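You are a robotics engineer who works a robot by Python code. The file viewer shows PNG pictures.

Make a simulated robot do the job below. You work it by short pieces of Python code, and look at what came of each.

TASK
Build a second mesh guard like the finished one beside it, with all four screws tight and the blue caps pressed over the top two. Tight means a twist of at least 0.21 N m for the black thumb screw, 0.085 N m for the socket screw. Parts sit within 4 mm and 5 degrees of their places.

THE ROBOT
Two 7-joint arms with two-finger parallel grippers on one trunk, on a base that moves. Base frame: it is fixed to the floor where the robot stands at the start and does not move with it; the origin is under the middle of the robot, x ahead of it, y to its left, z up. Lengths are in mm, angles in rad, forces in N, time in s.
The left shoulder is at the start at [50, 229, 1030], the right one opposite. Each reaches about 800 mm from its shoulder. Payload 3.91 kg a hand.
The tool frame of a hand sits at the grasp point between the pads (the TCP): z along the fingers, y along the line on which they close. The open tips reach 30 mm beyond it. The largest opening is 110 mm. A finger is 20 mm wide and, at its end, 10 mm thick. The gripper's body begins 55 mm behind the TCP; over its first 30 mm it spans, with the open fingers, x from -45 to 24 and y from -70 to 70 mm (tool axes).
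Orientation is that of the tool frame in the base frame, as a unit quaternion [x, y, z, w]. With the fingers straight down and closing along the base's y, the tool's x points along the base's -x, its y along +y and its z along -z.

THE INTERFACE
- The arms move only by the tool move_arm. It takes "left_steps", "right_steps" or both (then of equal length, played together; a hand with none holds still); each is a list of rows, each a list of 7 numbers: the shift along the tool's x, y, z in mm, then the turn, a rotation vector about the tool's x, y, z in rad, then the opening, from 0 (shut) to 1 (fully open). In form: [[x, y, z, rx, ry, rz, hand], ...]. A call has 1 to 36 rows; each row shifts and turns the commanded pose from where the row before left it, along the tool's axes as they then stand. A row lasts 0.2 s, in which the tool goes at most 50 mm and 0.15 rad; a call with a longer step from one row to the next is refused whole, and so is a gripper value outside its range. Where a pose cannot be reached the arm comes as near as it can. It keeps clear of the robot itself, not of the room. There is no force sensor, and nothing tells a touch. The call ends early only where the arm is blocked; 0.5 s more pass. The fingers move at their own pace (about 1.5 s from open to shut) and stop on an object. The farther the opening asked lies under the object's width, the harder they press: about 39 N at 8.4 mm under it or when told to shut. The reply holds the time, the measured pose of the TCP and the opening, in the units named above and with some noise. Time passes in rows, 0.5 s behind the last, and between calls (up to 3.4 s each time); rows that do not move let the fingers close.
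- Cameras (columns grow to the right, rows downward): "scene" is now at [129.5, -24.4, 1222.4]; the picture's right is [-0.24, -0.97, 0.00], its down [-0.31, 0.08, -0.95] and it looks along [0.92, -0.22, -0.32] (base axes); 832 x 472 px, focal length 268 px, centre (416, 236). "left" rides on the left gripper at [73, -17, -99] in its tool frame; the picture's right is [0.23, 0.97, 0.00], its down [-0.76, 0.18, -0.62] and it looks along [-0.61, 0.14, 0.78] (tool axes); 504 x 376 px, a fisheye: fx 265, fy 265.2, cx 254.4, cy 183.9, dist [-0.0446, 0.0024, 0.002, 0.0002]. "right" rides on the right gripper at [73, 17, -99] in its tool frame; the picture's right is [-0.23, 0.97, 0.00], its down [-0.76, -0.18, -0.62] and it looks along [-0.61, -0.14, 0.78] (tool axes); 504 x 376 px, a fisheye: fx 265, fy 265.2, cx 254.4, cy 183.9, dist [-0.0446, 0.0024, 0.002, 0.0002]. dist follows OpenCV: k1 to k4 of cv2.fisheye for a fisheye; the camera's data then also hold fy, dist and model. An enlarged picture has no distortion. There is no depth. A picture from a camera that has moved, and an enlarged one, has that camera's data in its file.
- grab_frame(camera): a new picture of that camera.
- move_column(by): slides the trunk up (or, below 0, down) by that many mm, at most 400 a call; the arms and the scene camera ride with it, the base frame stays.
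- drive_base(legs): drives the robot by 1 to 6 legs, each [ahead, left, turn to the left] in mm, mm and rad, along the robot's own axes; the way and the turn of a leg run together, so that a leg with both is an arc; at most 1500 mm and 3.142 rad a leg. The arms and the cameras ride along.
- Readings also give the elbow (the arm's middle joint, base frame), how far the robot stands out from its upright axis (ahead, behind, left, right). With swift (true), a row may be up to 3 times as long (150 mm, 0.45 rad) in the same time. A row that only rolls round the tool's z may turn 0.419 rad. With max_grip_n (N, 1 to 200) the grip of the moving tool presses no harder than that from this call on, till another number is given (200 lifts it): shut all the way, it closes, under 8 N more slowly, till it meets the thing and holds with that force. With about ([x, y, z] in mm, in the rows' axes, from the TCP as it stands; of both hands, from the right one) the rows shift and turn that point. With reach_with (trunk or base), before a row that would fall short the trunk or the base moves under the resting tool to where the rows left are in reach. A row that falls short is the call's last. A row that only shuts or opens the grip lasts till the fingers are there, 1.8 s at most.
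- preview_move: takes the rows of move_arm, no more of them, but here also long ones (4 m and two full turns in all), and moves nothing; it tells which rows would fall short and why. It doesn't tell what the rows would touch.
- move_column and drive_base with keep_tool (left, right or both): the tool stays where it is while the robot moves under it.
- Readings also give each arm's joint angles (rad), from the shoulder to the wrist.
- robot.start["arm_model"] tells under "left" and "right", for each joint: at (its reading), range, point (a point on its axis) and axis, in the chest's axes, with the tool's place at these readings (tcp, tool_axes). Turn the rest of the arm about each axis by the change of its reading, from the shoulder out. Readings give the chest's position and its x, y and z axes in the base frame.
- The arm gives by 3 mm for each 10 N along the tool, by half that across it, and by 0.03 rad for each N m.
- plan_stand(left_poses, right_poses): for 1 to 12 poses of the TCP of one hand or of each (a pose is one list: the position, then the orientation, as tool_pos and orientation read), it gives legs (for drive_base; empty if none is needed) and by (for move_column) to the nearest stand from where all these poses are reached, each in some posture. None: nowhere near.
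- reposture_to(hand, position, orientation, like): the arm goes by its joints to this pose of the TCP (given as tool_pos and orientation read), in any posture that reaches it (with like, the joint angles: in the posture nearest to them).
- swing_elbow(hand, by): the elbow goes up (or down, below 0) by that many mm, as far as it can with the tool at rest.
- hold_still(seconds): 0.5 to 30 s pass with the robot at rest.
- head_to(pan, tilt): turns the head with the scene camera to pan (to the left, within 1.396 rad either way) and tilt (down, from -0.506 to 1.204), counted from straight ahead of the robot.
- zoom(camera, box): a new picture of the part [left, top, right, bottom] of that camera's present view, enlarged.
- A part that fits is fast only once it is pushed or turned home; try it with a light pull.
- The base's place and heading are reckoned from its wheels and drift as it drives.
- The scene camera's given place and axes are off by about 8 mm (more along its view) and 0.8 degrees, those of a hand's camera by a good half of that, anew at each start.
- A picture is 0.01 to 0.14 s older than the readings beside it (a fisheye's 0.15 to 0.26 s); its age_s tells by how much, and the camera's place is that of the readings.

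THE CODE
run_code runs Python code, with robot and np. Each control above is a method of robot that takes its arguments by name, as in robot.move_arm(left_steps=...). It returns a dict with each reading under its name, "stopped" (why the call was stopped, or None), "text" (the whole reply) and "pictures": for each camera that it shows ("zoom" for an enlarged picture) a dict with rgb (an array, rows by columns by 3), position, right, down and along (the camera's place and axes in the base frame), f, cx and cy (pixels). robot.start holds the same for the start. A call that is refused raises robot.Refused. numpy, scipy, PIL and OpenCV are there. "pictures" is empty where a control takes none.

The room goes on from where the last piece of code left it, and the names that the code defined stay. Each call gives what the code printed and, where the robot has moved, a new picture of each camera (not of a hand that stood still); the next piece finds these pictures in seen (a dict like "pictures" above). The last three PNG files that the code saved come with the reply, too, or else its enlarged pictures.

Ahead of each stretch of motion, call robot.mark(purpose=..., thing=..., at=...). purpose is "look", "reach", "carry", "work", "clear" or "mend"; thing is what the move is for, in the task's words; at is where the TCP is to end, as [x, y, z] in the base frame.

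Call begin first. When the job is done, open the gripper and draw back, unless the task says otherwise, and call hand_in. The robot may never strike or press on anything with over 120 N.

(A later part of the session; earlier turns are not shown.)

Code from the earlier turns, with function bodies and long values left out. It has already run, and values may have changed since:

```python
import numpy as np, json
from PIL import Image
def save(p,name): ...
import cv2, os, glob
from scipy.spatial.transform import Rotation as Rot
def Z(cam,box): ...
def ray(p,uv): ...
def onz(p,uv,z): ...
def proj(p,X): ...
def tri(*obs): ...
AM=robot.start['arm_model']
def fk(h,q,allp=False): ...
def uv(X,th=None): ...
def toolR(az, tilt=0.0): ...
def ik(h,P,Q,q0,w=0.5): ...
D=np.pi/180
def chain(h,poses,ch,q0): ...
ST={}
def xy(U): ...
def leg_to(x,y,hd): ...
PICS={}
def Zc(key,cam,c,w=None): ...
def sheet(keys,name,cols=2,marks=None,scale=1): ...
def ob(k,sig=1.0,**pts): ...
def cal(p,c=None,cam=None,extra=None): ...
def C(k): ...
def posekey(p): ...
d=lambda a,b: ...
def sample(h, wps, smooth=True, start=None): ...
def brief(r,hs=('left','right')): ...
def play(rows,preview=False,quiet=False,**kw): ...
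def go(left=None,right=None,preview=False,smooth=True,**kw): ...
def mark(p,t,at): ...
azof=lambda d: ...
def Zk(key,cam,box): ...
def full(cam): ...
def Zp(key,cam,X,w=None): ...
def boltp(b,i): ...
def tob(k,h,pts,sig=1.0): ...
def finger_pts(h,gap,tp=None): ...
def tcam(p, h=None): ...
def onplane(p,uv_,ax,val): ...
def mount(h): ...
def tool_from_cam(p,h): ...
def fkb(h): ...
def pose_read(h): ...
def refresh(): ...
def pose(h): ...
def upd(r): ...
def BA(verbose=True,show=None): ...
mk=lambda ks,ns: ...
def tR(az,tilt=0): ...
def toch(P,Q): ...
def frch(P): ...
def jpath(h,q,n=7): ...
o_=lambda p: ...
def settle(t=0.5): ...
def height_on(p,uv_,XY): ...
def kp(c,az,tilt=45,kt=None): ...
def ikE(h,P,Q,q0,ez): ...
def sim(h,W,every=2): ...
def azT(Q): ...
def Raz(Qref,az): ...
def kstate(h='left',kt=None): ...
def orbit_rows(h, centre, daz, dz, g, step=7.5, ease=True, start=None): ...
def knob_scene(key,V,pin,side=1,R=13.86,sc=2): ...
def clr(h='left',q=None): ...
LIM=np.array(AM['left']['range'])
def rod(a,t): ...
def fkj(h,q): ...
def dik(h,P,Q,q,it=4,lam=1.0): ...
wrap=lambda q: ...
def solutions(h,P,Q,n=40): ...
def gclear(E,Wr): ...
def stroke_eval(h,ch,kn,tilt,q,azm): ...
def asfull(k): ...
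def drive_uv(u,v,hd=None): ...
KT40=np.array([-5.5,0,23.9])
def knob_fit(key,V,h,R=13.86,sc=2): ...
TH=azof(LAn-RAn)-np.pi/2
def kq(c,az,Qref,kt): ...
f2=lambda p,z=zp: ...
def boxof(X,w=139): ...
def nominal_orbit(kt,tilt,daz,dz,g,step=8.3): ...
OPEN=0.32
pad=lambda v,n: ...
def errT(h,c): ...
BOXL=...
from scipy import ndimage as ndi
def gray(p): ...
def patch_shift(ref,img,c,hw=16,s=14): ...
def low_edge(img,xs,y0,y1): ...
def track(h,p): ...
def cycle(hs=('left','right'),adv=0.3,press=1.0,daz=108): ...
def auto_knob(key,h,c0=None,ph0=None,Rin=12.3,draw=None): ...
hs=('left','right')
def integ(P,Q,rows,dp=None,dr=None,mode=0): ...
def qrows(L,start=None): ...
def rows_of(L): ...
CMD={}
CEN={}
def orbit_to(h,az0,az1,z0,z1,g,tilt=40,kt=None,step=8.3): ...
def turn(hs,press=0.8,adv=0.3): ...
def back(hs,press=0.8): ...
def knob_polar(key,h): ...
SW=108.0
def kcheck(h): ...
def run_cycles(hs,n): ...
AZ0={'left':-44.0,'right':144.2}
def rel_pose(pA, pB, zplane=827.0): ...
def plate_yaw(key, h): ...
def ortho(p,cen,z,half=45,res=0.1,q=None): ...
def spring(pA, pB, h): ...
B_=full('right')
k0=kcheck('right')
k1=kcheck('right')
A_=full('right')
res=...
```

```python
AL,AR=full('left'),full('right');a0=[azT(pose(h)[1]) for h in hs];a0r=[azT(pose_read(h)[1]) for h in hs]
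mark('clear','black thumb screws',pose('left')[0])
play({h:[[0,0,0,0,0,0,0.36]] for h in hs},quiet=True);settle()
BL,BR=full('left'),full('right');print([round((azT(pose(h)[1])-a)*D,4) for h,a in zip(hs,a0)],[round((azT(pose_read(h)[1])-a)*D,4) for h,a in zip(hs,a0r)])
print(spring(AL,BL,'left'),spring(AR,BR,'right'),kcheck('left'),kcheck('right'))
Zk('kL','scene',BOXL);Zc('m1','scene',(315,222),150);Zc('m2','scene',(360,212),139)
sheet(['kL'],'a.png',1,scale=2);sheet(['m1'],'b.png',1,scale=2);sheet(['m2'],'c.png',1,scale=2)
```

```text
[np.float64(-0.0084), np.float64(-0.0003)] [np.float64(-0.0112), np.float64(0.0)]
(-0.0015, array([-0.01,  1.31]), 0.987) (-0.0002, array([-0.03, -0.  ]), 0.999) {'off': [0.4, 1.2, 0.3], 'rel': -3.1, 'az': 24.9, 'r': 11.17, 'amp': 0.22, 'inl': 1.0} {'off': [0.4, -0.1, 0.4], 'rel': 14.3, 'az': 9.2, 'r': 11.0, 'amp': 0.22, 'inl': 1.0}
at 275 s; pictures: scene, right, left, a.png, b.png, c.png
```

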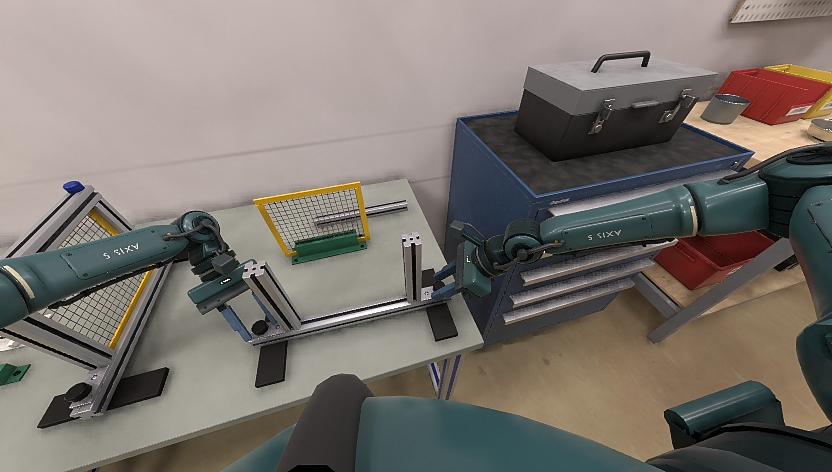

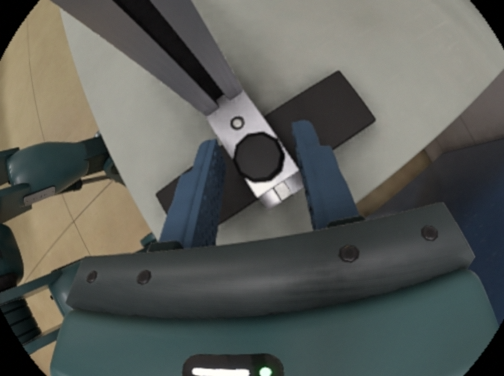

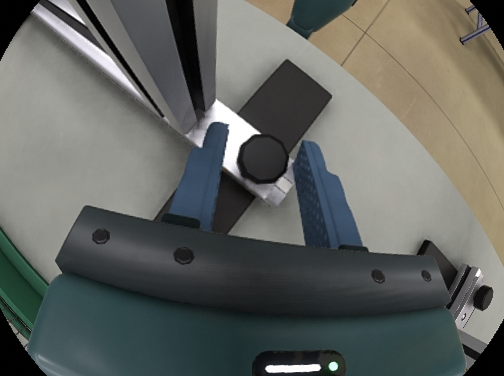

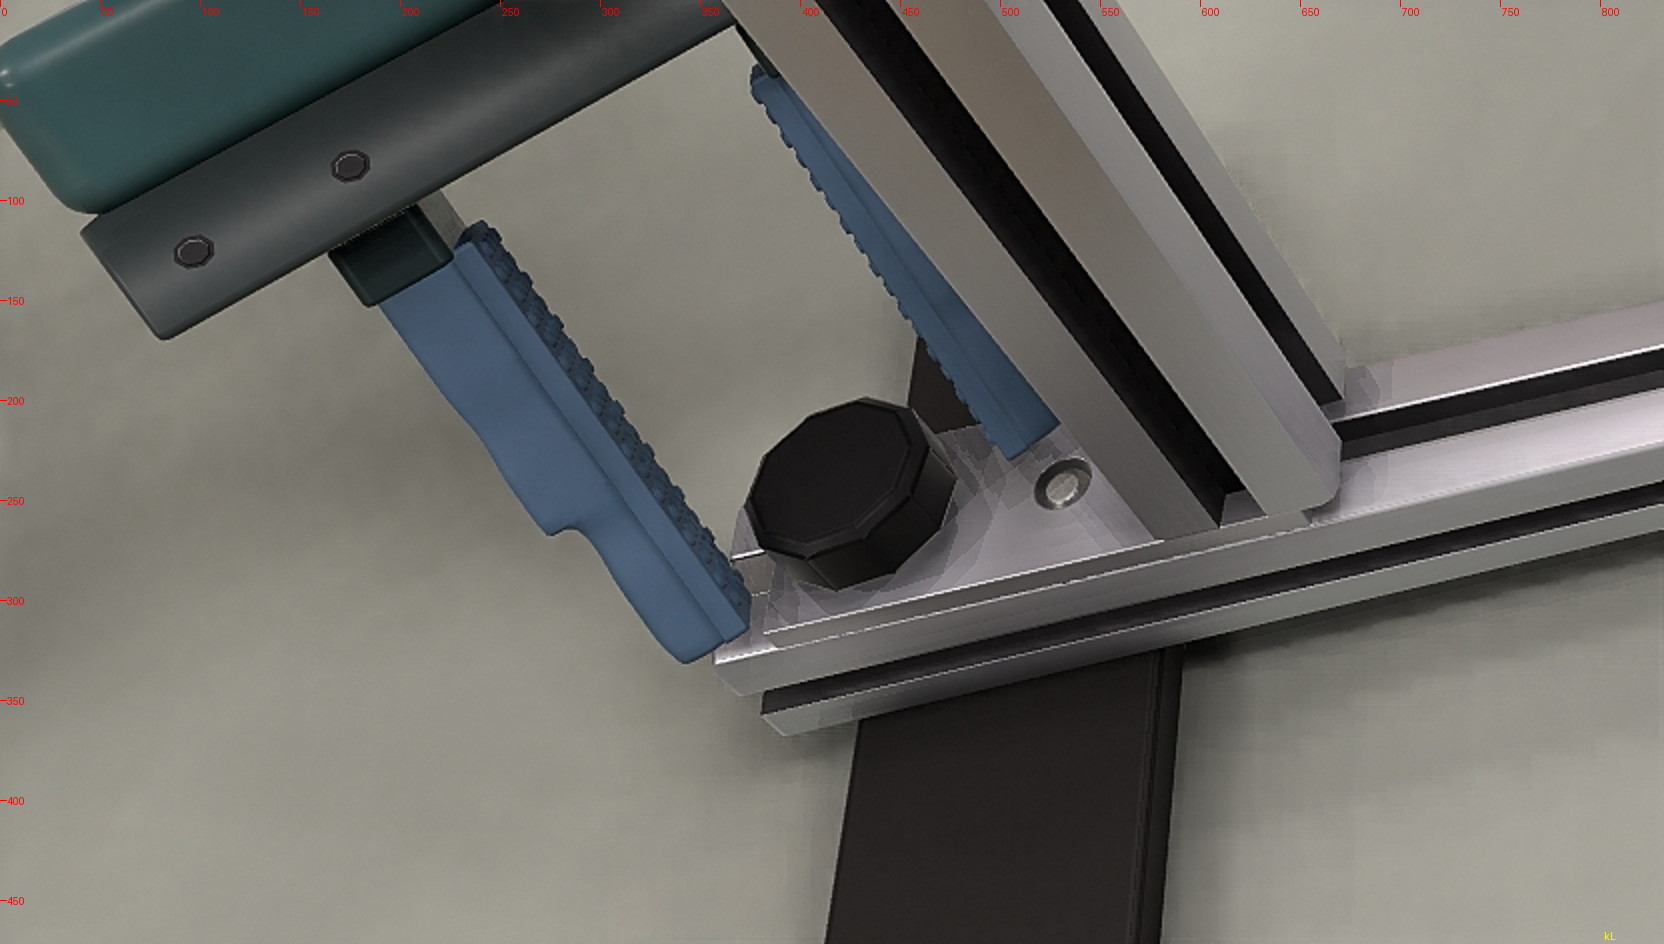

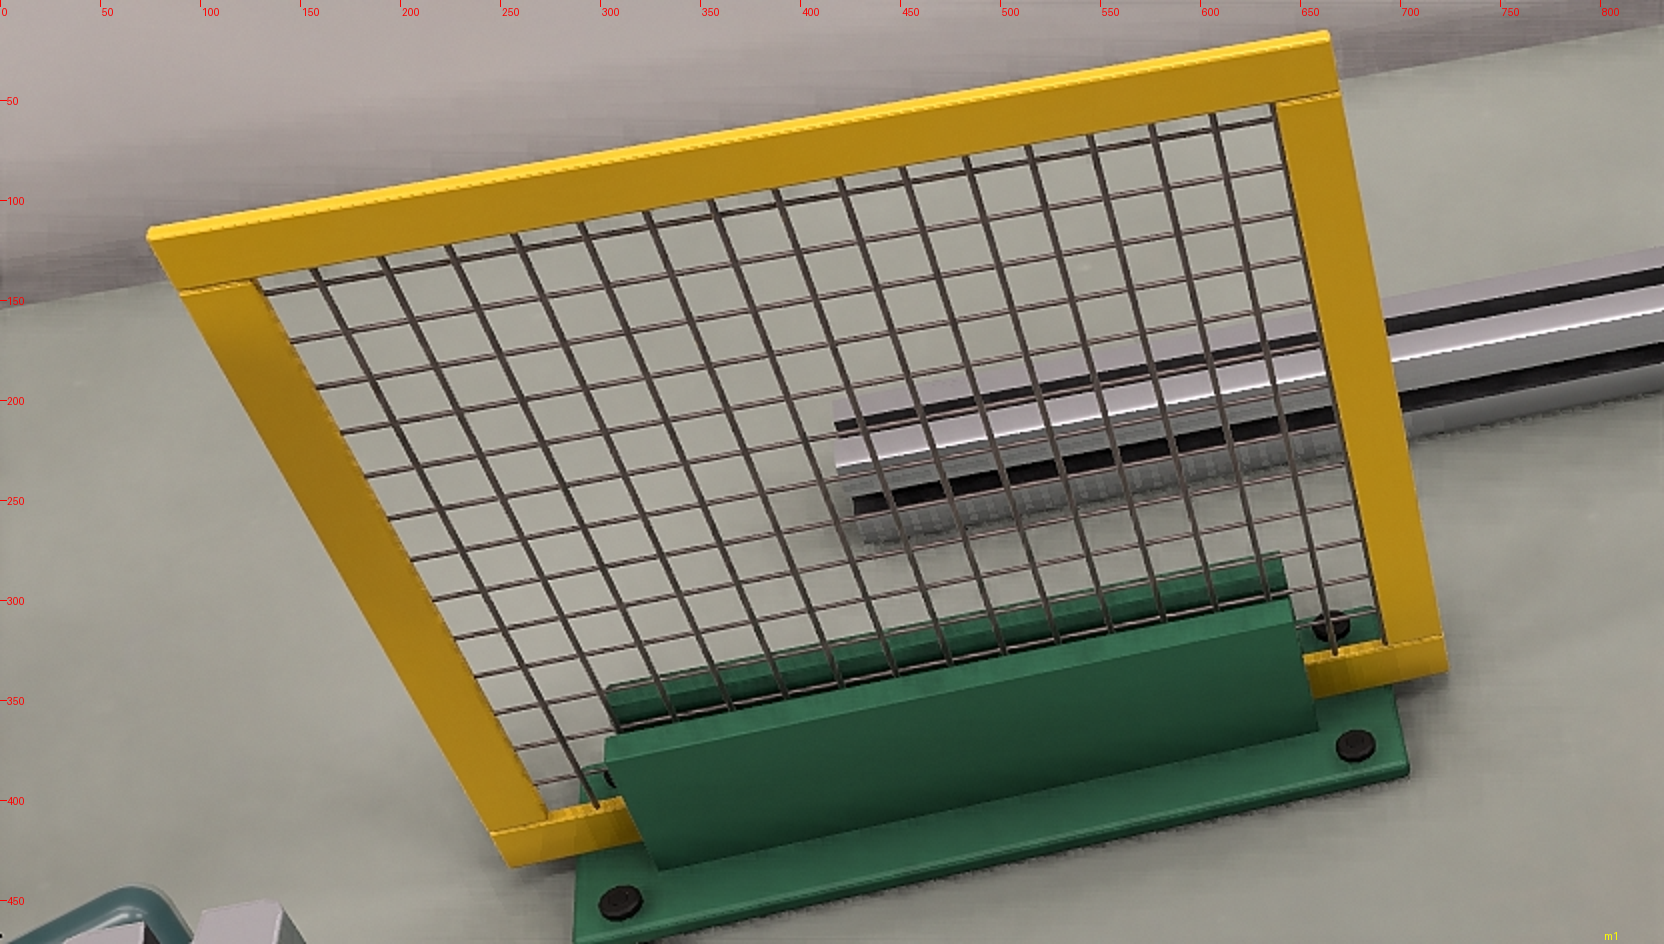

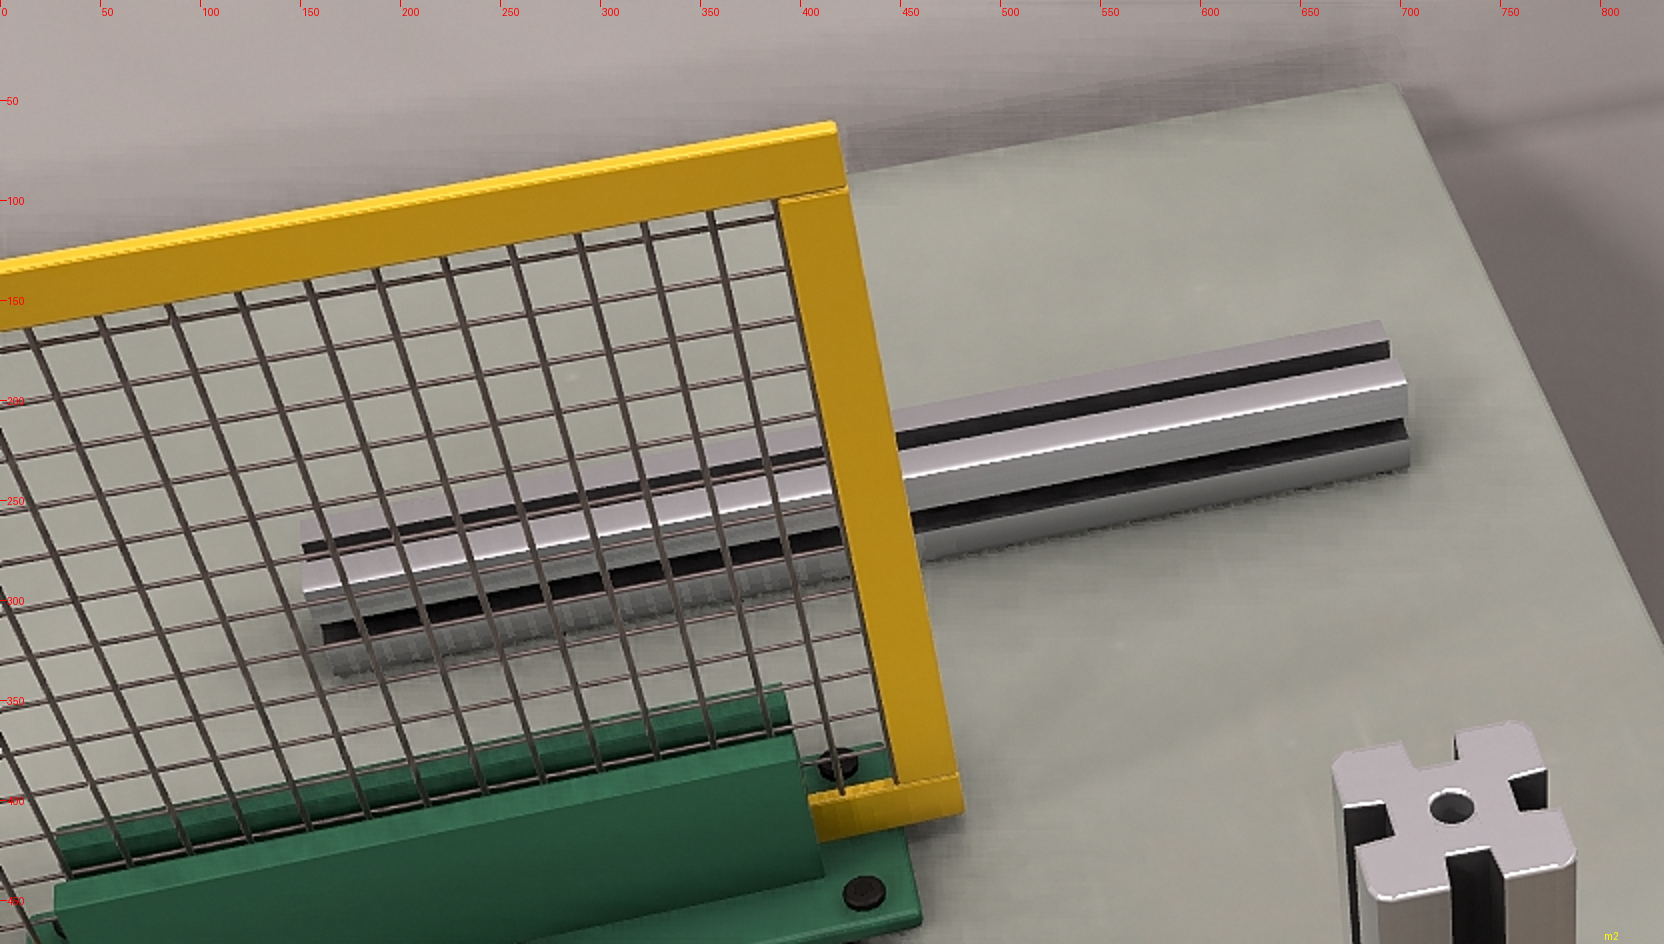

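```python
mark('work','black thumb screws',pose('left')[0])
CEN['left'][2]+=0.5
zl,zr=CEN['left'][2],CEN['right'][2]
play({'left':orbit_to('left',-152,-119.1,zl-1.3,zl,0.33),'right':orbit_to('right',66.7,81.2,zr-0.3,zr,0.33)},quiet=True)
play({h:[[0,0,0,0,0,0,0]] for h in hs},quiet=True,max_grip_n=200);settle()
print(kcheck('left'),kcheck('right'))
lag=lambda:[[round(azT(f(h)[1])-azT(CMD[h][1]),2) for f in(pose,pose_read,fkb)] for h in hs]
print('before',lag())
play({'left':orbit_to('left',-119.1,-149.1,zl,zl-0.2,0,step=5),'right':orbit_to('right',81.2,51.2,zr,zr-0.2,0,step=5)},quiet=True)
print('at end',lag(),[ST[h+'_finger_gap'] for h in hs])
play({h:[[0,0,0,0,0,0,0.36]] for h in hs},quiet=True);settle()
print('open',lag());print(kcheck('left'),kcheck('right'))
```

```text
{'off': [-0.4, 0.1, -0.4], 'rel': -0.1, 'az': 24.8, 'r': 10.94, 'amp': 0.22, 'inl': 1.0} {'off': [0.9, -0.0, 0.8], 'rel': 0.2, 'az': 9.4, 'r': 10.91, 'amp': 0.21, 'inl': 1.0}
before [[np.float64(0.05), np.float64(0.04), np.float64(0.06)], [np.float64(0.01), np.float64(-0.08), np.float64(0.07)]]
at end [[np.float64(0.84), np.float64(0.82), np.float64(0.78)], [np.float64(0.91), np.float64(0.76), np.float64(0.88)]] [25.2, 25.5]
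open [[np.float64(0.2), np.float64(0.18), np.float64(0.13)], [np.float64(0.34), np.float64(0.41), np.float64(0.31)]]
{'off': [-0.1, -0.1, -0.1], 'rel': -16.9, 'az': 14.2, 'r': 11.0, 'amp': 0.22, 'inl': 1.0} {'off': [0.5, -1.4, 0.4], 'rel': 17.4, 'az': 33.0, 'r': 10.98, 'amp': 0.22, 'inl': 1.0}
at 281 s; pictures: scene, right, left, 855_zoom.png, 865_zoom.png, 866_zoom.png
```

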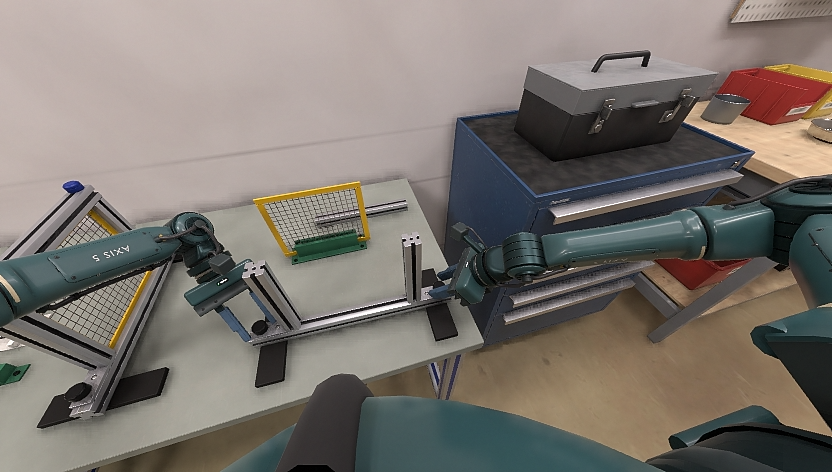

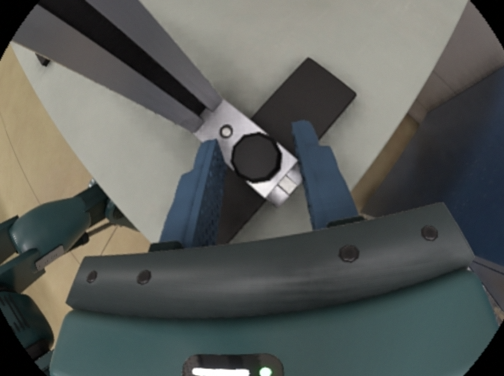

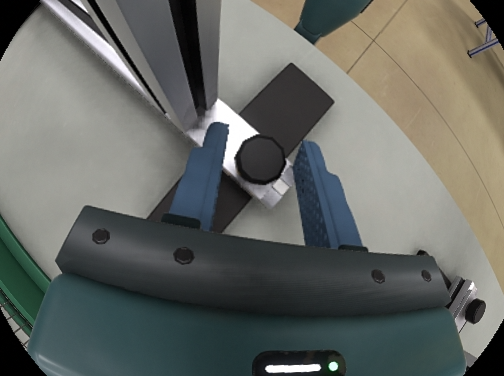

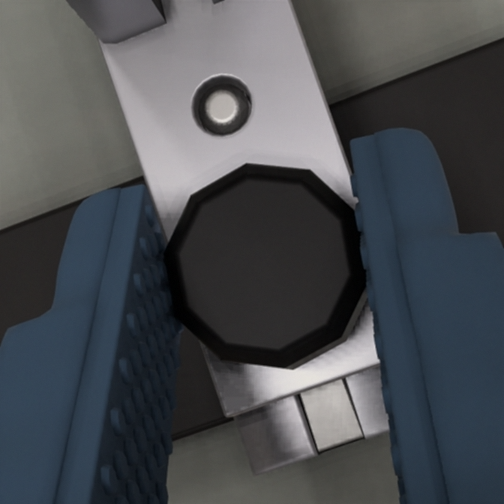

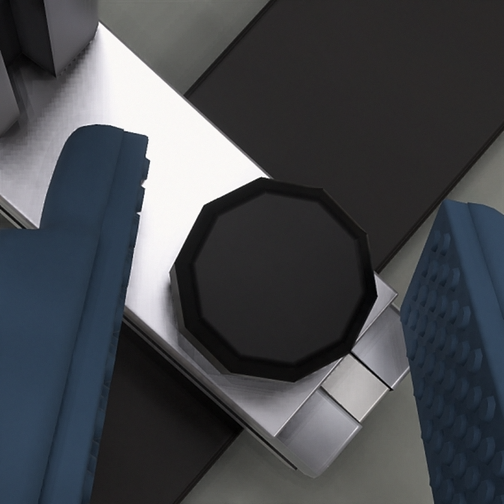

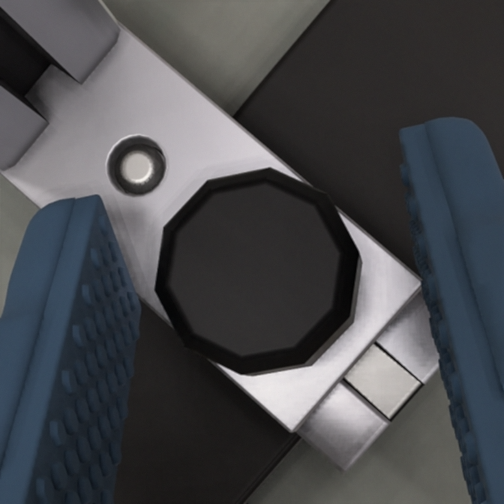

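```python
import inspect
f=full('scene');PICS['s0']=f
Image.fromarray(f['rgb']).resize((1664,944),Image.BICUBIC).save('a.png')
l=full('left');r=full('right');PICS['l0']=l;PICS['r0']=r
sheet(['l0','r0'],'b.png')
sheet(['m1'],'c.png',cols=1,scale=2)
print({k:ST[k] for k in ST if k not in('arm_model',)})
```

```text
{'stopped': None, 'time_s': 280.9, 'left_tool_pos': [716.3, -429.8, 862.8], 'left_orientation': [-0.151, 0.928, -0.055, -0.337], 'left_finger_gap': 39.5, 'left_joint angles': [1.354, 0.689, -1.831, 1.19, -0.983, 1.531, -2.218], 'left_elbow': [616.6, -219.5, 1132.1], 'right_tool_pos': [618.0, -798.0, 863.7], 'right_orientation': [0.885, 0.315, 0.323, -0.111], 'right_finger_gap': 39.2, 'right_joint angles': [1.285, 1.04, -1.894, 2.061, -2.33, 0.494, 0.471], 'right_elbow': [342.8, -1080.4, 1139.0], 'trunk travel left (down, up)': [-413.0, 90.0], 'robot x, y, heading': [237.0, -553.3, -0.221], 'stands out': [594.0, 295.0, 478.0, 554.0], 'chest position': [241.2, -556.0, 1192.8], 'chest axes': [[0.9752, -0.2213, 0.0], [0.2213, 0.9752, 0.0], [0.0, 0.0, 1.0]], 'head pan, tilt': [-0.239, 0.798], "left joints allow a turn about the tool's z of": [0.873, -5.411], "right joints allow a turn about the tool's z of": [3.84, -4.189]}
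at 281 s; pictures: a.png, b.png, c.png
```

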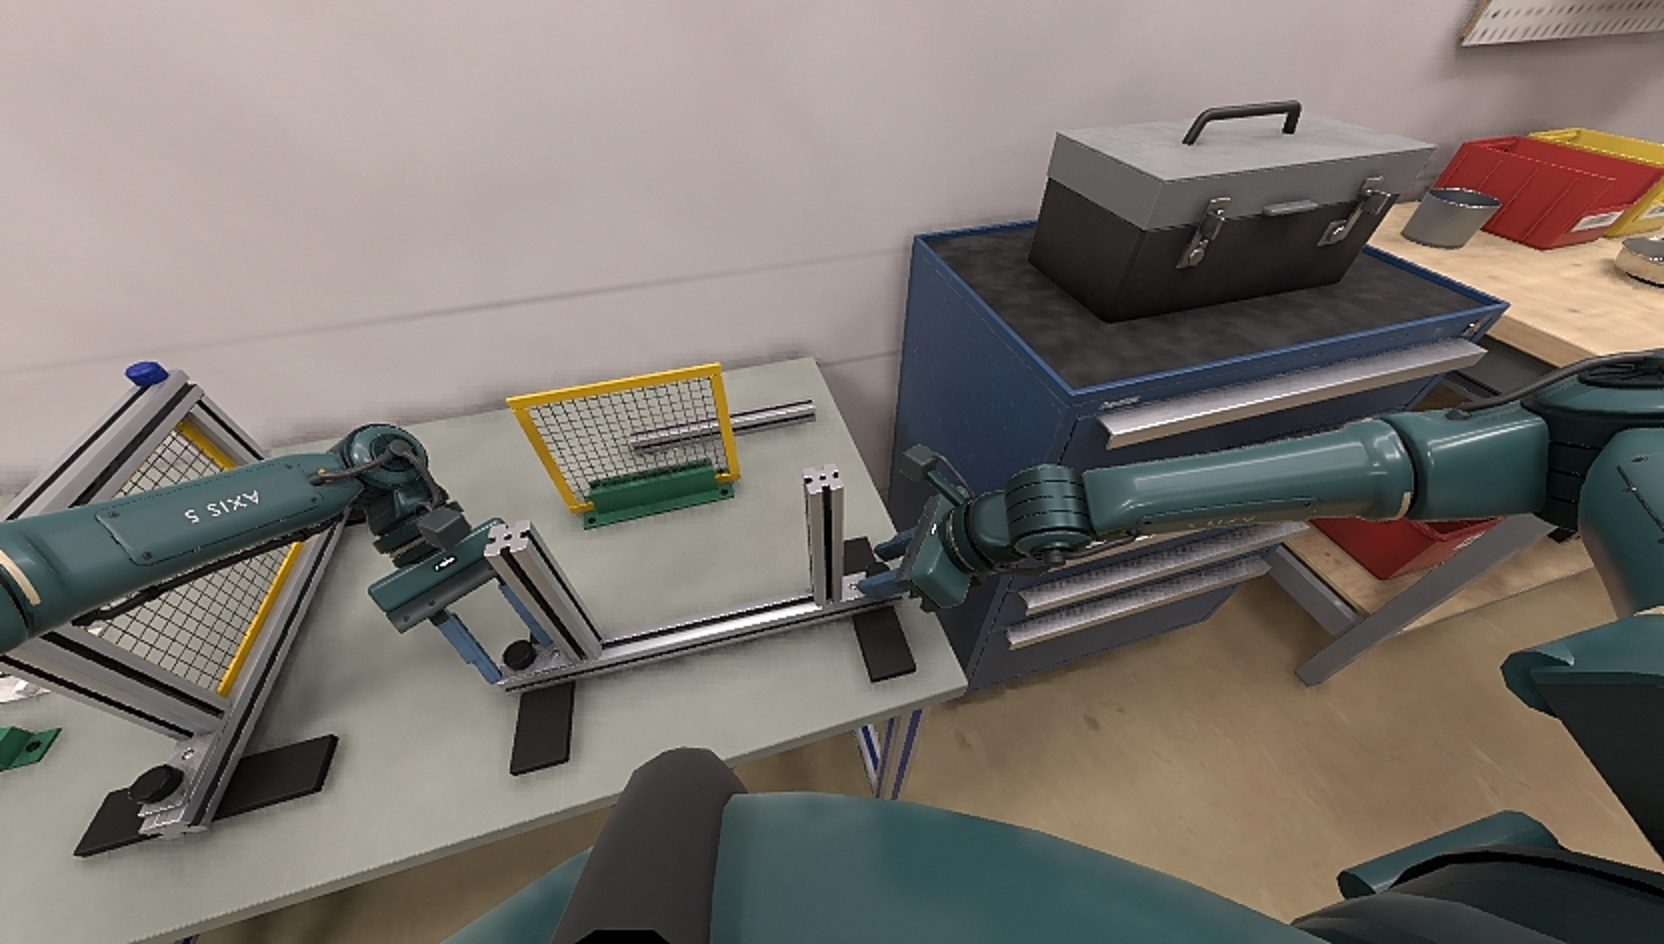

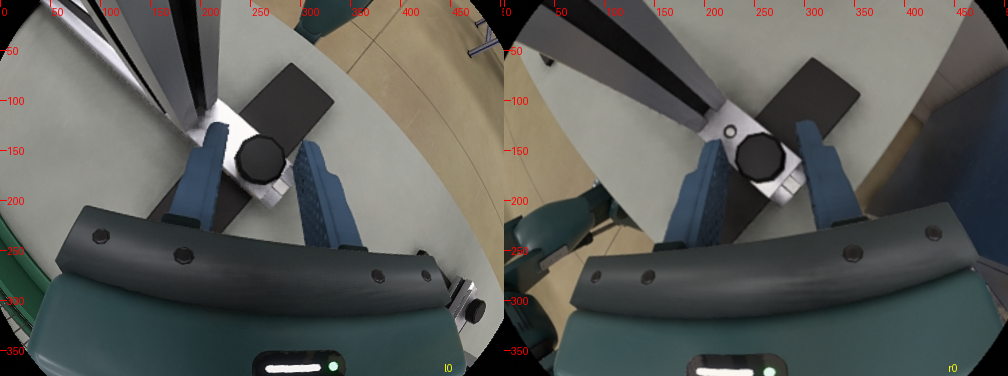

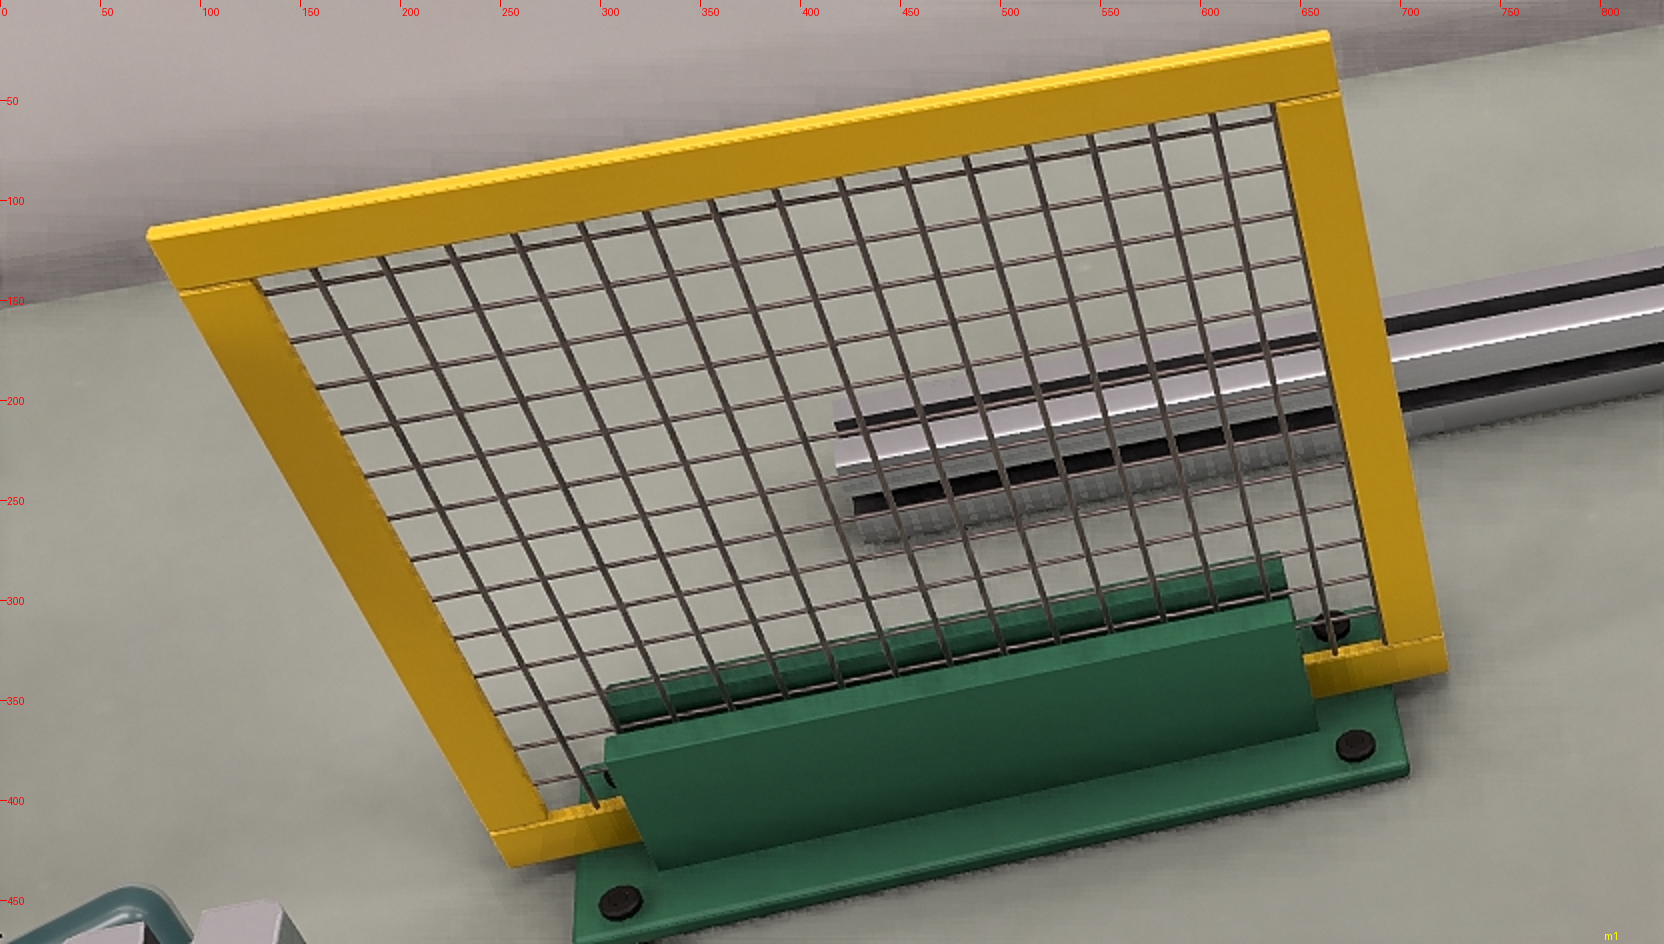

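```python
Zc('pl','scene',(254,272),60);Zc('pr','scene',(412,241),60);Zc('fg','scene',(85,205),139);Zc('fg2','scene',(100,345),139)
sheet(['pl','pr'],'a.png');sheet(['fg','fg2'],'b.png')
print(PICS['pl']['rgb'].shape,PICS['pl']['f'])
print(list(PICS.keys()))
```

```text
(472, 832, 3) 3712.2
['sA', 'sB', 'sC', 'sD', 'lA', 'lB', 'lC', 'lD', 'rA', 'rB', 'rC', 'sE', 'sF', 'sG', 'sH', 'sI', 'sJ', 'lF', 'rF', 'lG', 'lH', 'lI', 'lJ', 'sK', 'lF2', 'lK', 'lL', 'sL', 'lM', 'lN', 'lO', 'sM', 'rD', 'lP', 'rE', 'rG', 'sN', 'sO', 'sP', 'rKnee', 'rH', 'rI', 'rJ', 'rK', 'rL', 'sQ', 'lQ', 'lR', 'lS', 'sR', 'sS', 'rM', 'rN', 'sT', 'lT', 'sU', 'rO', 'sV', 'rP', 'rQ', 'lU', 'lV', 'sW', 'sX', 's1', 'l1', 'r1', 'r2', 's2', 'r3', 'kR0', 'kR1', 'kL1', 'kR', 'kL', 'kkleft', 'kkright', 'm1', 'm2', 's0', 'l0', 'r0', 'pl', 'pr', 'fg', 'fg2']
at 281 s; pictures: a.png, b.png
```

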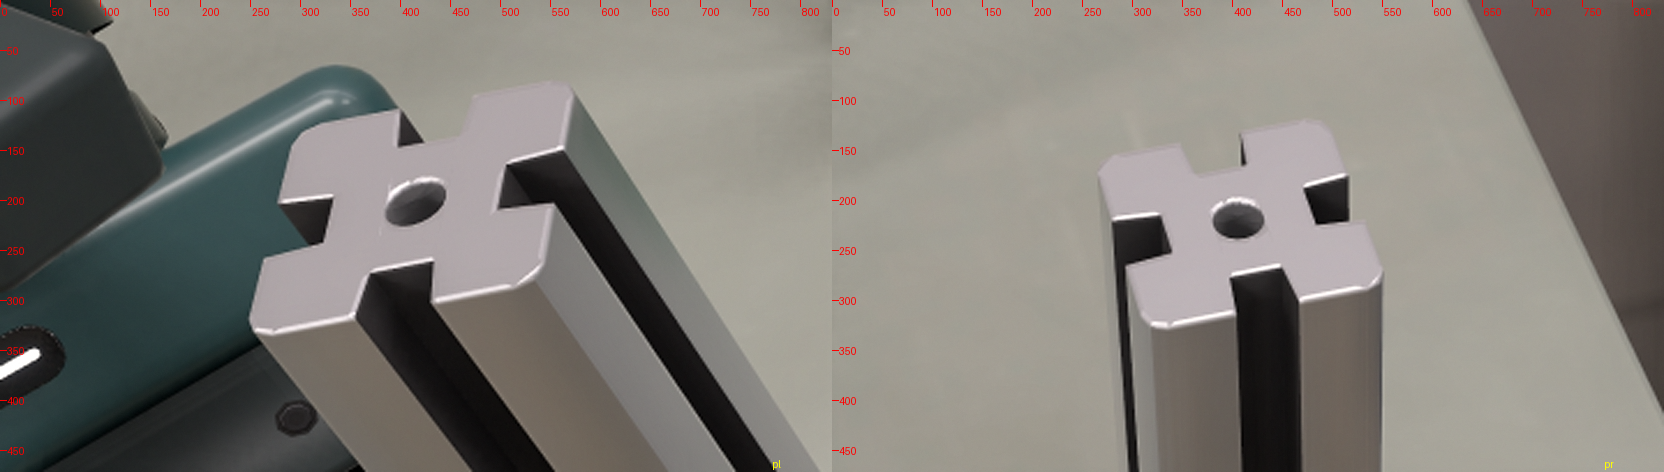

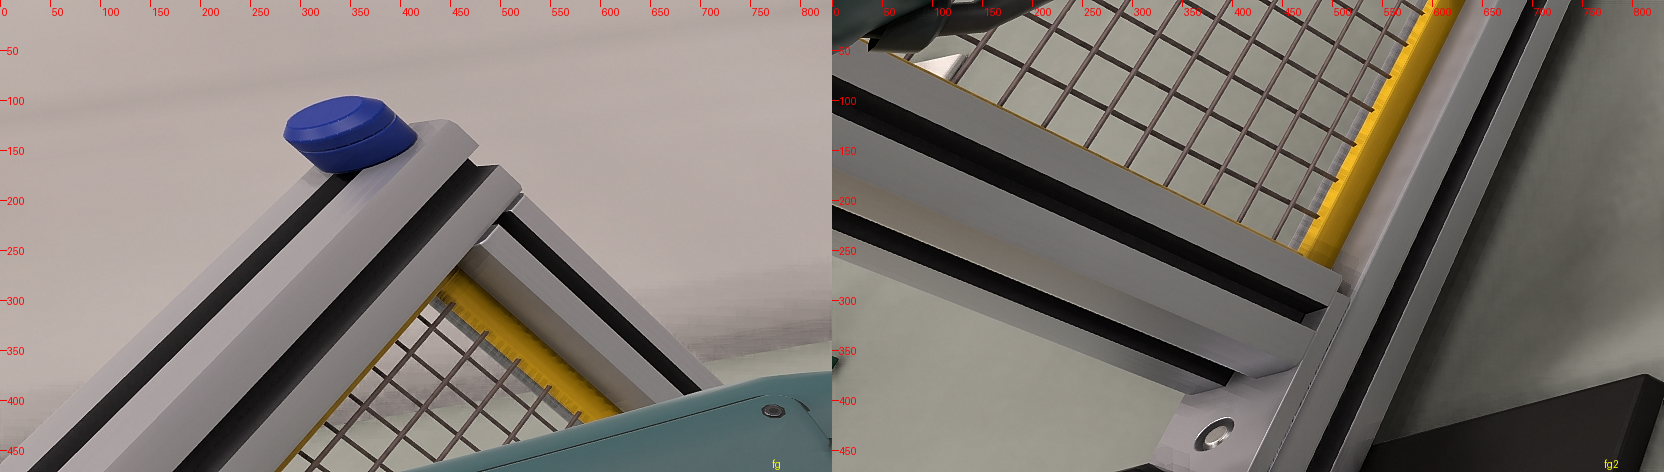

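```python
np.set_printoptions(suppress=True,precision=2,linewidth=160)
for k,pts in (('pl',dict(hole=(415.5,201),s_far_out=(564,148),s_far_in=(507,163),s_near_in=(498,210),s_near_out=(553,204),o_far=(279,203),o_near=(264,258),f1=(355,316),f2=(433,302),b1=(399,110),b2=(474,95))),
              ('pr',dict(hole=(1238-832,219),s_far_out=(1112-832,219),s_far_in=(1161-832,214),s_near_in=(1172-832,252),s_near_out=(1126-832,267),o_far=(1347-832,175),o_near=(1365-832,223),f1=(1235-832,312),f2=(1300-832,300),b1=(1181-832,144),b2=(1240-832,133)))):
    for n,px in pts.items(): print(k,n,uv(onz(C(k),px,1007.5)))
Zc('ma','scene',(262,204),40);Zc('mb','scene',(357,186),40);Zc('mc','scene',(292,254),40);Zc('md','scene',(364,240),40)
sheet(['ma','mb','mc','md'],'a.png')
```

```text
pl hole [ 783.6  -326.89 1007.5 ]
pl s_far_out [ 787.35 -341.99 1007.5 ]
pl s_far_in [ 786.72 -336.03 1007.5 ]
pl s_near_in [ 779.88 -336.05 1007.5 ]
pl s_near_out [ 779.2  -341.89 1007.5 ]
pl o_far [ 787.22 -312.09 1007.5 ]
pl o_near [ 779.43 -311.94 1007.5 ]
pl f1 [ 768.44 -323.09 1007.5 ]
pl f2 [ 768.26 -331.05 1007.5 ]
pl b1 [ 798.09 -322.89 1007.5 ]
pl b2 [ 798.24 -330.88 1007.5 ]
pr hole [ 782.78 -576.86 1007.5 ]
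pr s_far_out [ 786.76 -561.95 1007.5 ]
pr s_far_in [ 786.04 -567.94 1007.5 ]
pr s_near_in [ 779.44 -567.81 1007.5 ]
pr s_near_out [ 778.45 -561.88 1007.5 ]
pr o_far [ 786.65 -591.68 1007.5 ]
pr o_near [ 778.12 -591.71 1007.5 ]
pr f1 [ 767.88 -572.89 1007.5 ]
pr f2 [ 767.77 -580.88 1007.5 ]
pr b1 [ 797.25 -573.03 1007.5 ]
pr b2 [ 797.24 -580.61 1007.5 ]
at 281 s; pictures: a.png
```

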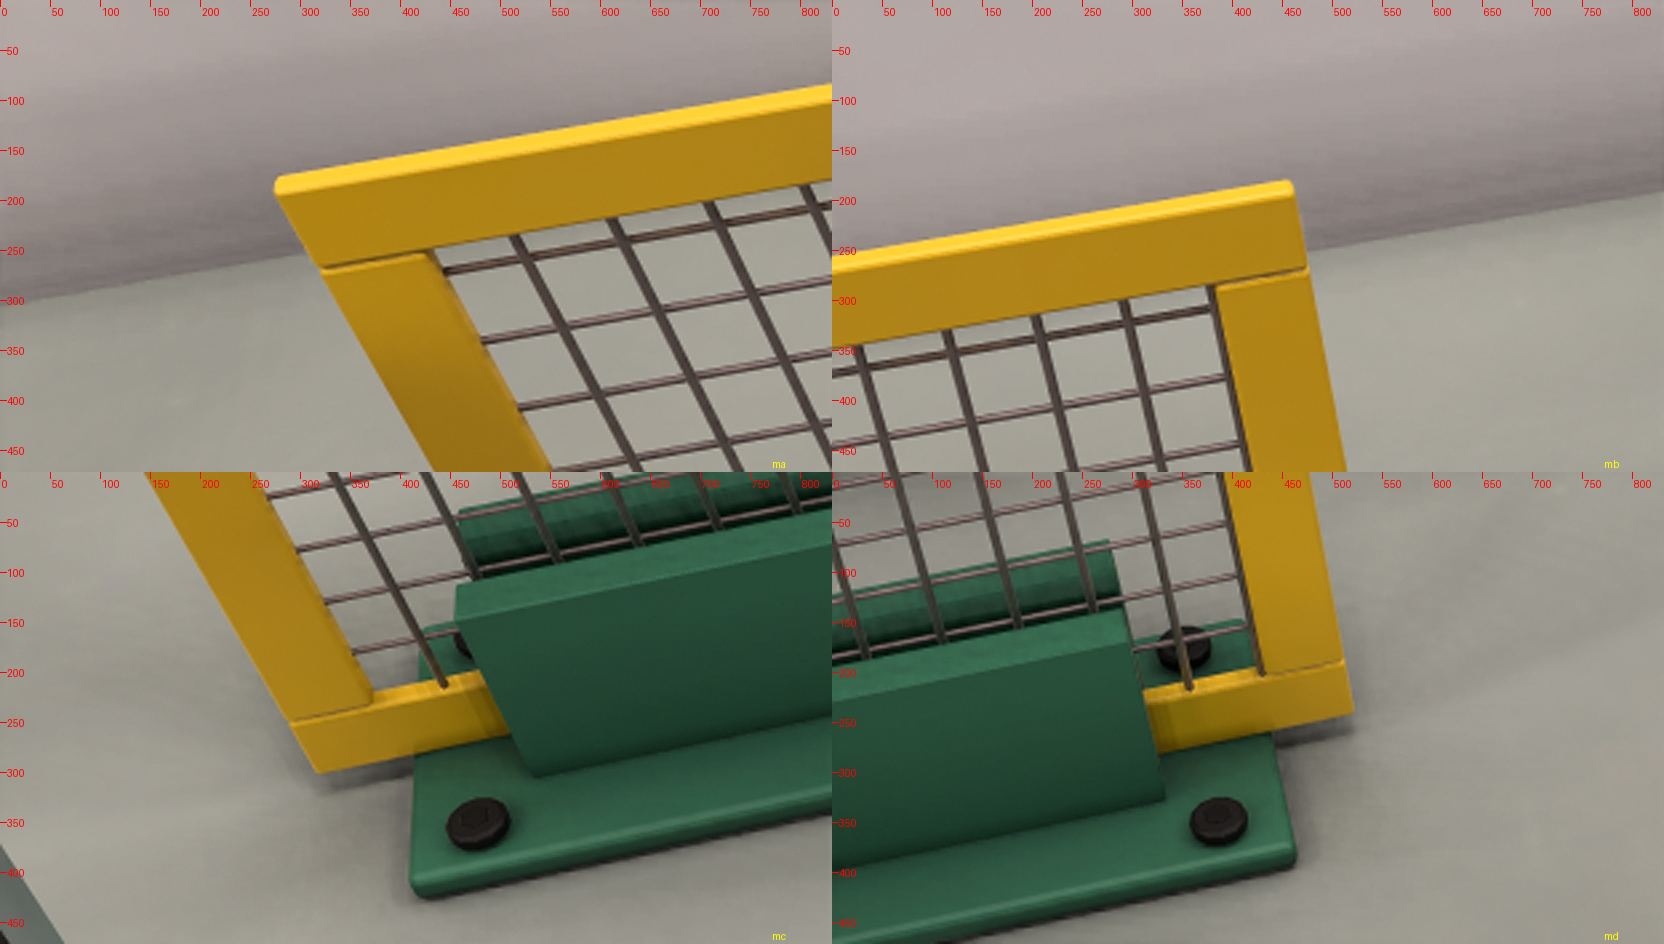

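```python
for zb in (785,786.5,788):
    A=onz(C('mc'),(318,301),zb);B=onz(C('md'),(522,240),zb)
    print('zb',zb,uv(A),uv(B),np.linalg.norm(A-B))
    n=np.cross(B-A,[0,0,1]);n/=np.linalg.norm(n)
    def onp(k,px):
        o,d=ray(C(k),px);return o+d*((A-o)@n)/(d@n)
    TL=onp('ma',(276,196));TR=onp('mb',(462,193))
    print('  top',uv(TL),uv(TR),np.linalg.norm(TL-TR))
    print('  frame inner',uv(onp('ma',(428,251))),uv(onp('mb',(384,286))), 'back top',uv(onz(C('ma'),(279,176),TL[2])),uv(onz(C('mb'),(458,179),TR[2])))
# stand
for k,px,z in (('mc',(412,420),780.5),('mc',(425,428),780.5),('md',(1293-832,865-472),780.5),('mc',(535,305),786.5),('md',(333,329),786.5)):
    print(k,uv(onz(C(k),px,z)))
X=onz(C('mc'),(535,305),786.5);print(uv(height_on(C('mc'),(455,147),X)))
```

```text
zb 785 [1012.94 -279.42  785.  ] [1020.33 -509.32  785.  ] 230.0157255219452
  top [1012.87 -277.3   977.02] [1020.35 -509.72  977.47] 232.54662356946713
  frame inner [1013.33 -291.62  964.14] [1019.91 -496.    963.91] back top [1017.53 -276.95  977.02] [1024.12 -509.53  977.47]
zb 786.5 [1011.47 -280.06  786.5 ] [1018.85 -509.33  786.5 ] 229.38828715692935
  top [1011.4  -277.93  978.  ] [1018.86 -509.73  978.44] 231.91228140459424
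  frame inner [1011.86 -292.21  965.15] [1018.42 -496.04  964.92] back top [1016.05 -277.59  978.  ] [1022.62 -509.53  978.44]
zb 788 [1010.   -280.69  788.  ] [1017.36 -509.33  788.  ] 228.76084879191336
  top [1009.93 -278.57  978.97] [1017.37 -509.73  979.42] 231.27793923972143
  frame inner [1010.39 -292.81  966.16] [1016.93 -496.08  965.93] back top [1014.57 -278.23  978.97] [1021.12 -509.54  979.42]
mc [ 986.25 -294.85  780.5 ]
mc [ 983.94 -297.06  780.5 ]
md [ 990.73 -494.19  780.5 ]
mc [1001.15 -315.54  786.5 ]
md [1005.88 -474.55  786.5 ]
[1001.11 -315.44  826.08]
at 281 s; pictures: none, as the robot has not moved
```

```python
from scipy.optimize import least_squares
obsM=[('ma',(276,196),(1,1)),('mb',(462,193),(-1,1)),('mc',(318,301),(1,0)),('md',(522,240),(-1,0))]
def meshpts(x,Wd,Hh):
    Rm=Rot.from_euler('ZY',[TH+x[3]*D,x[4]*D]).as_matrix()
    return lambda s,t: xy(x[:3])+Rm@np.array([0,s*Wd/2,t*Hh])
def res(x):
    f=meshpts(x,230,x[5]);return np.concatenate([proj(C(k),f(*st))-px for k,px,st in obsM])
s=least_squares(res,[1016,-394,785,2,0,196]);print(s.x,s.fun)
for px in [(300,520),(1383,320),(1407,381),(303,591)]:
    print(uv(onz(C('m2'),np.array(px)/2,810.5)))
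Zc('ba','scene',(322,222),40);Zc('bb','scene',(398,206),40)
sheet(['ba','bb'],'a.png')
```

```text
[1016.36 -394.53  785.29    1.93   -1.55  195.66] [-0.15 -0.62 -0.52  0.82  0.19  0.63  0.64 -0.85]
[1139.19 -361.23  810.5 ]
[1147.64 -641.16  810.5 ]
[1120.73 -641.5   810.5 ]
[1111.62 -362.21  810.5 ]
at 281 s; pictures: a.png
```

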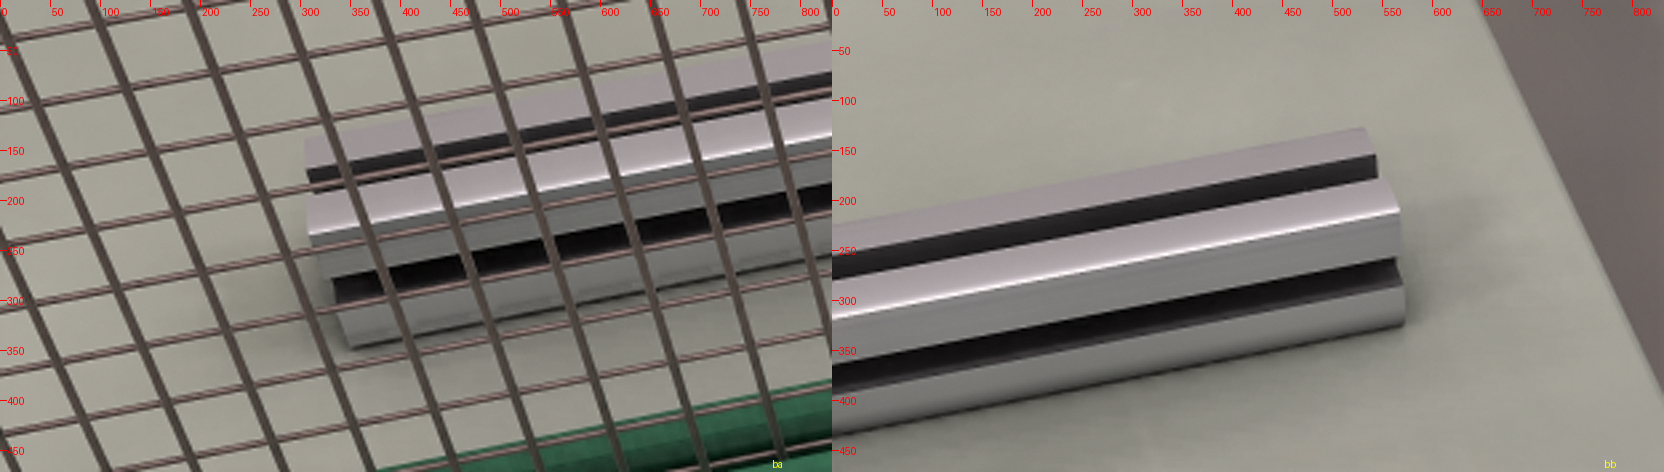

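```python
print(LIM)
for h in hs: print(h,np.array(AM[h]['point']).round(1).tolist())
def chestH(u,v,z,hd):
    a=TH+hd*D;A=np.array([[np.cos(a),np.sin(a),0],[-np.sin(a),np.cos(a),0],[0,0,1]]);return A,xy([u,v,z])
def wd(h,S,U,R):
    A,c=chestH(*S);w=A@(xy(U)-190*R[:,2]-c);sh=fk(h,ST[h+'_joint angles'],True)[2][1]
    return round(float(np.linalg.norm(w-sh)))
print([fk(h,ST[h+'_joint angles'],True)[2][1] for h in hs])
for S in [(450,-330,1130,20),(450,-370,1130,15),(440,-300,1130,25),(460,-330,1130,15),(460,-300,1130,15)]:
    print(S)
    for t in (0,20):
        print('  R tilt',t,[wd('right',S,U,tR(90,t)) for U in [(1019,-394,974),(783,-452,1200),(783,-452,1004),(1130,-501,816),(783,-452,1043)]])
    for t in (0,20,35):
        print('  L mesh',t,[wd('left',S,U,tR(-90,t)) for U in [(1019,-394,974),(783,-452,1200),(783,-452,1004)]])
    print('  L',[wd('left',S,U,tR(0,0)) for U in [(835,284,850),(783,-327,1110),(783,-577,1110),(943,-118,815),(1047,249,815)]],'R',[wd('right',S,U,tR(0,0)) for U in [(783,-577,1070),(943,-118,815)]])
```

```text
[[-1.15  2.97]
 [-0.4   2.57]
 [-2.57  2.57]
 [ 0.03  2.51]
 [-2.86  2.86]
 [-2.01  2.01]
 [-3.    3.  ]]
left [[50.0, 164.6, 0.0], [50.0, 229.0, 0.0], [134.2, 248.5, 34.3], [332.3, 275.2, 121.1], [379.5, 202.4, 166.8], [443.7, 28.7, 252.4], [443.7, 28.7, 197.4]]
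right [[50.0, -164.6, 0.0], [50.0, -229.0, 0.0], [59.9, -296.5, 63.2], [100.4, -445.9, 216.6], [186.2, -414.2, 251.9], [360.3, -317.9, 297.0], [360.4, -317.9, 242.0]]
[array([ 50., 229.,   0.]), array([  50., -229.,    0.])]
(450, -330, 1130, 20)
  R tilt 0 [465, 341, 230, 569, 244]
  R tilt 20 [450, 324, 215, 572, 227]
  L mesh 0 [670, 571, 512]
  L mesh 20 [644, 527, 468]
  L mesh 35 [629, 494, 440]
  L [572, 463, 626, 539, 728] R [250, 565]
(450, -370, 1130, 15)
  R tilt 0 [498, 367, 266, 591, 278]
  R tilt 20 [477, 341, 239, 588, 251]
  L mesh 0 [636, 535, 472]
  L mesh 20 [612, 493, 429]
  L mesh 35 [599, 461, 403]
  L [584, 429, 585, 520, 730] R [260, 613]
(440, -300, 1130, 25)
  R tilt 0 [448, 330, 214, 562, 228]
  R tilt 20 [438, 321, 210, 570, 223]
  L mesh 0 [709, 607, 552]
  L mesh 20 [681, 563, 508]
  L mesh 35 [666, 529, 480]
  L [578, 500, 663, 570, 743] R [256, 531]
(460, -330, 1130, 15)
  R tilt 0 [475, 348, 241, 577, 254]
  R tilt 20 [459, 330, 223, 579, 235]
  L mesh 0 [644, 553, 492]
  L mesh 20 [616, 508, 446]
  L mesh 35 [601, 473, 417]
  L [549, 440, 610, 510, 702] R [255, 577]
(460, -300, 1130, 15)
  R tilt 0 [467, 342, 232, 576, 245]
  R tilt 20 [455, 329, 222, 581, 234]
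  L mesh 0 [659, 573, 515]
  L mesh 20 [628, 526, 466]
  L mesh 35 [611, 489, 435]
  L [529, 457, 634, 512, 687] R [261, 556]
at 281 s; pictures: none, as the robot has not moved
```

```python
print(robot.start['stands out'])
Zc('leg','scene',(445,380),180)
sheet(['leg'],'a.png',cols=1,scale=2)
sheet(['sN','sO','sP','rKnee'],'b.png')
```

```text
[489.0, 295.0, 344.0, 520.0]
at 281 s; pictures: a.png, b.png
```

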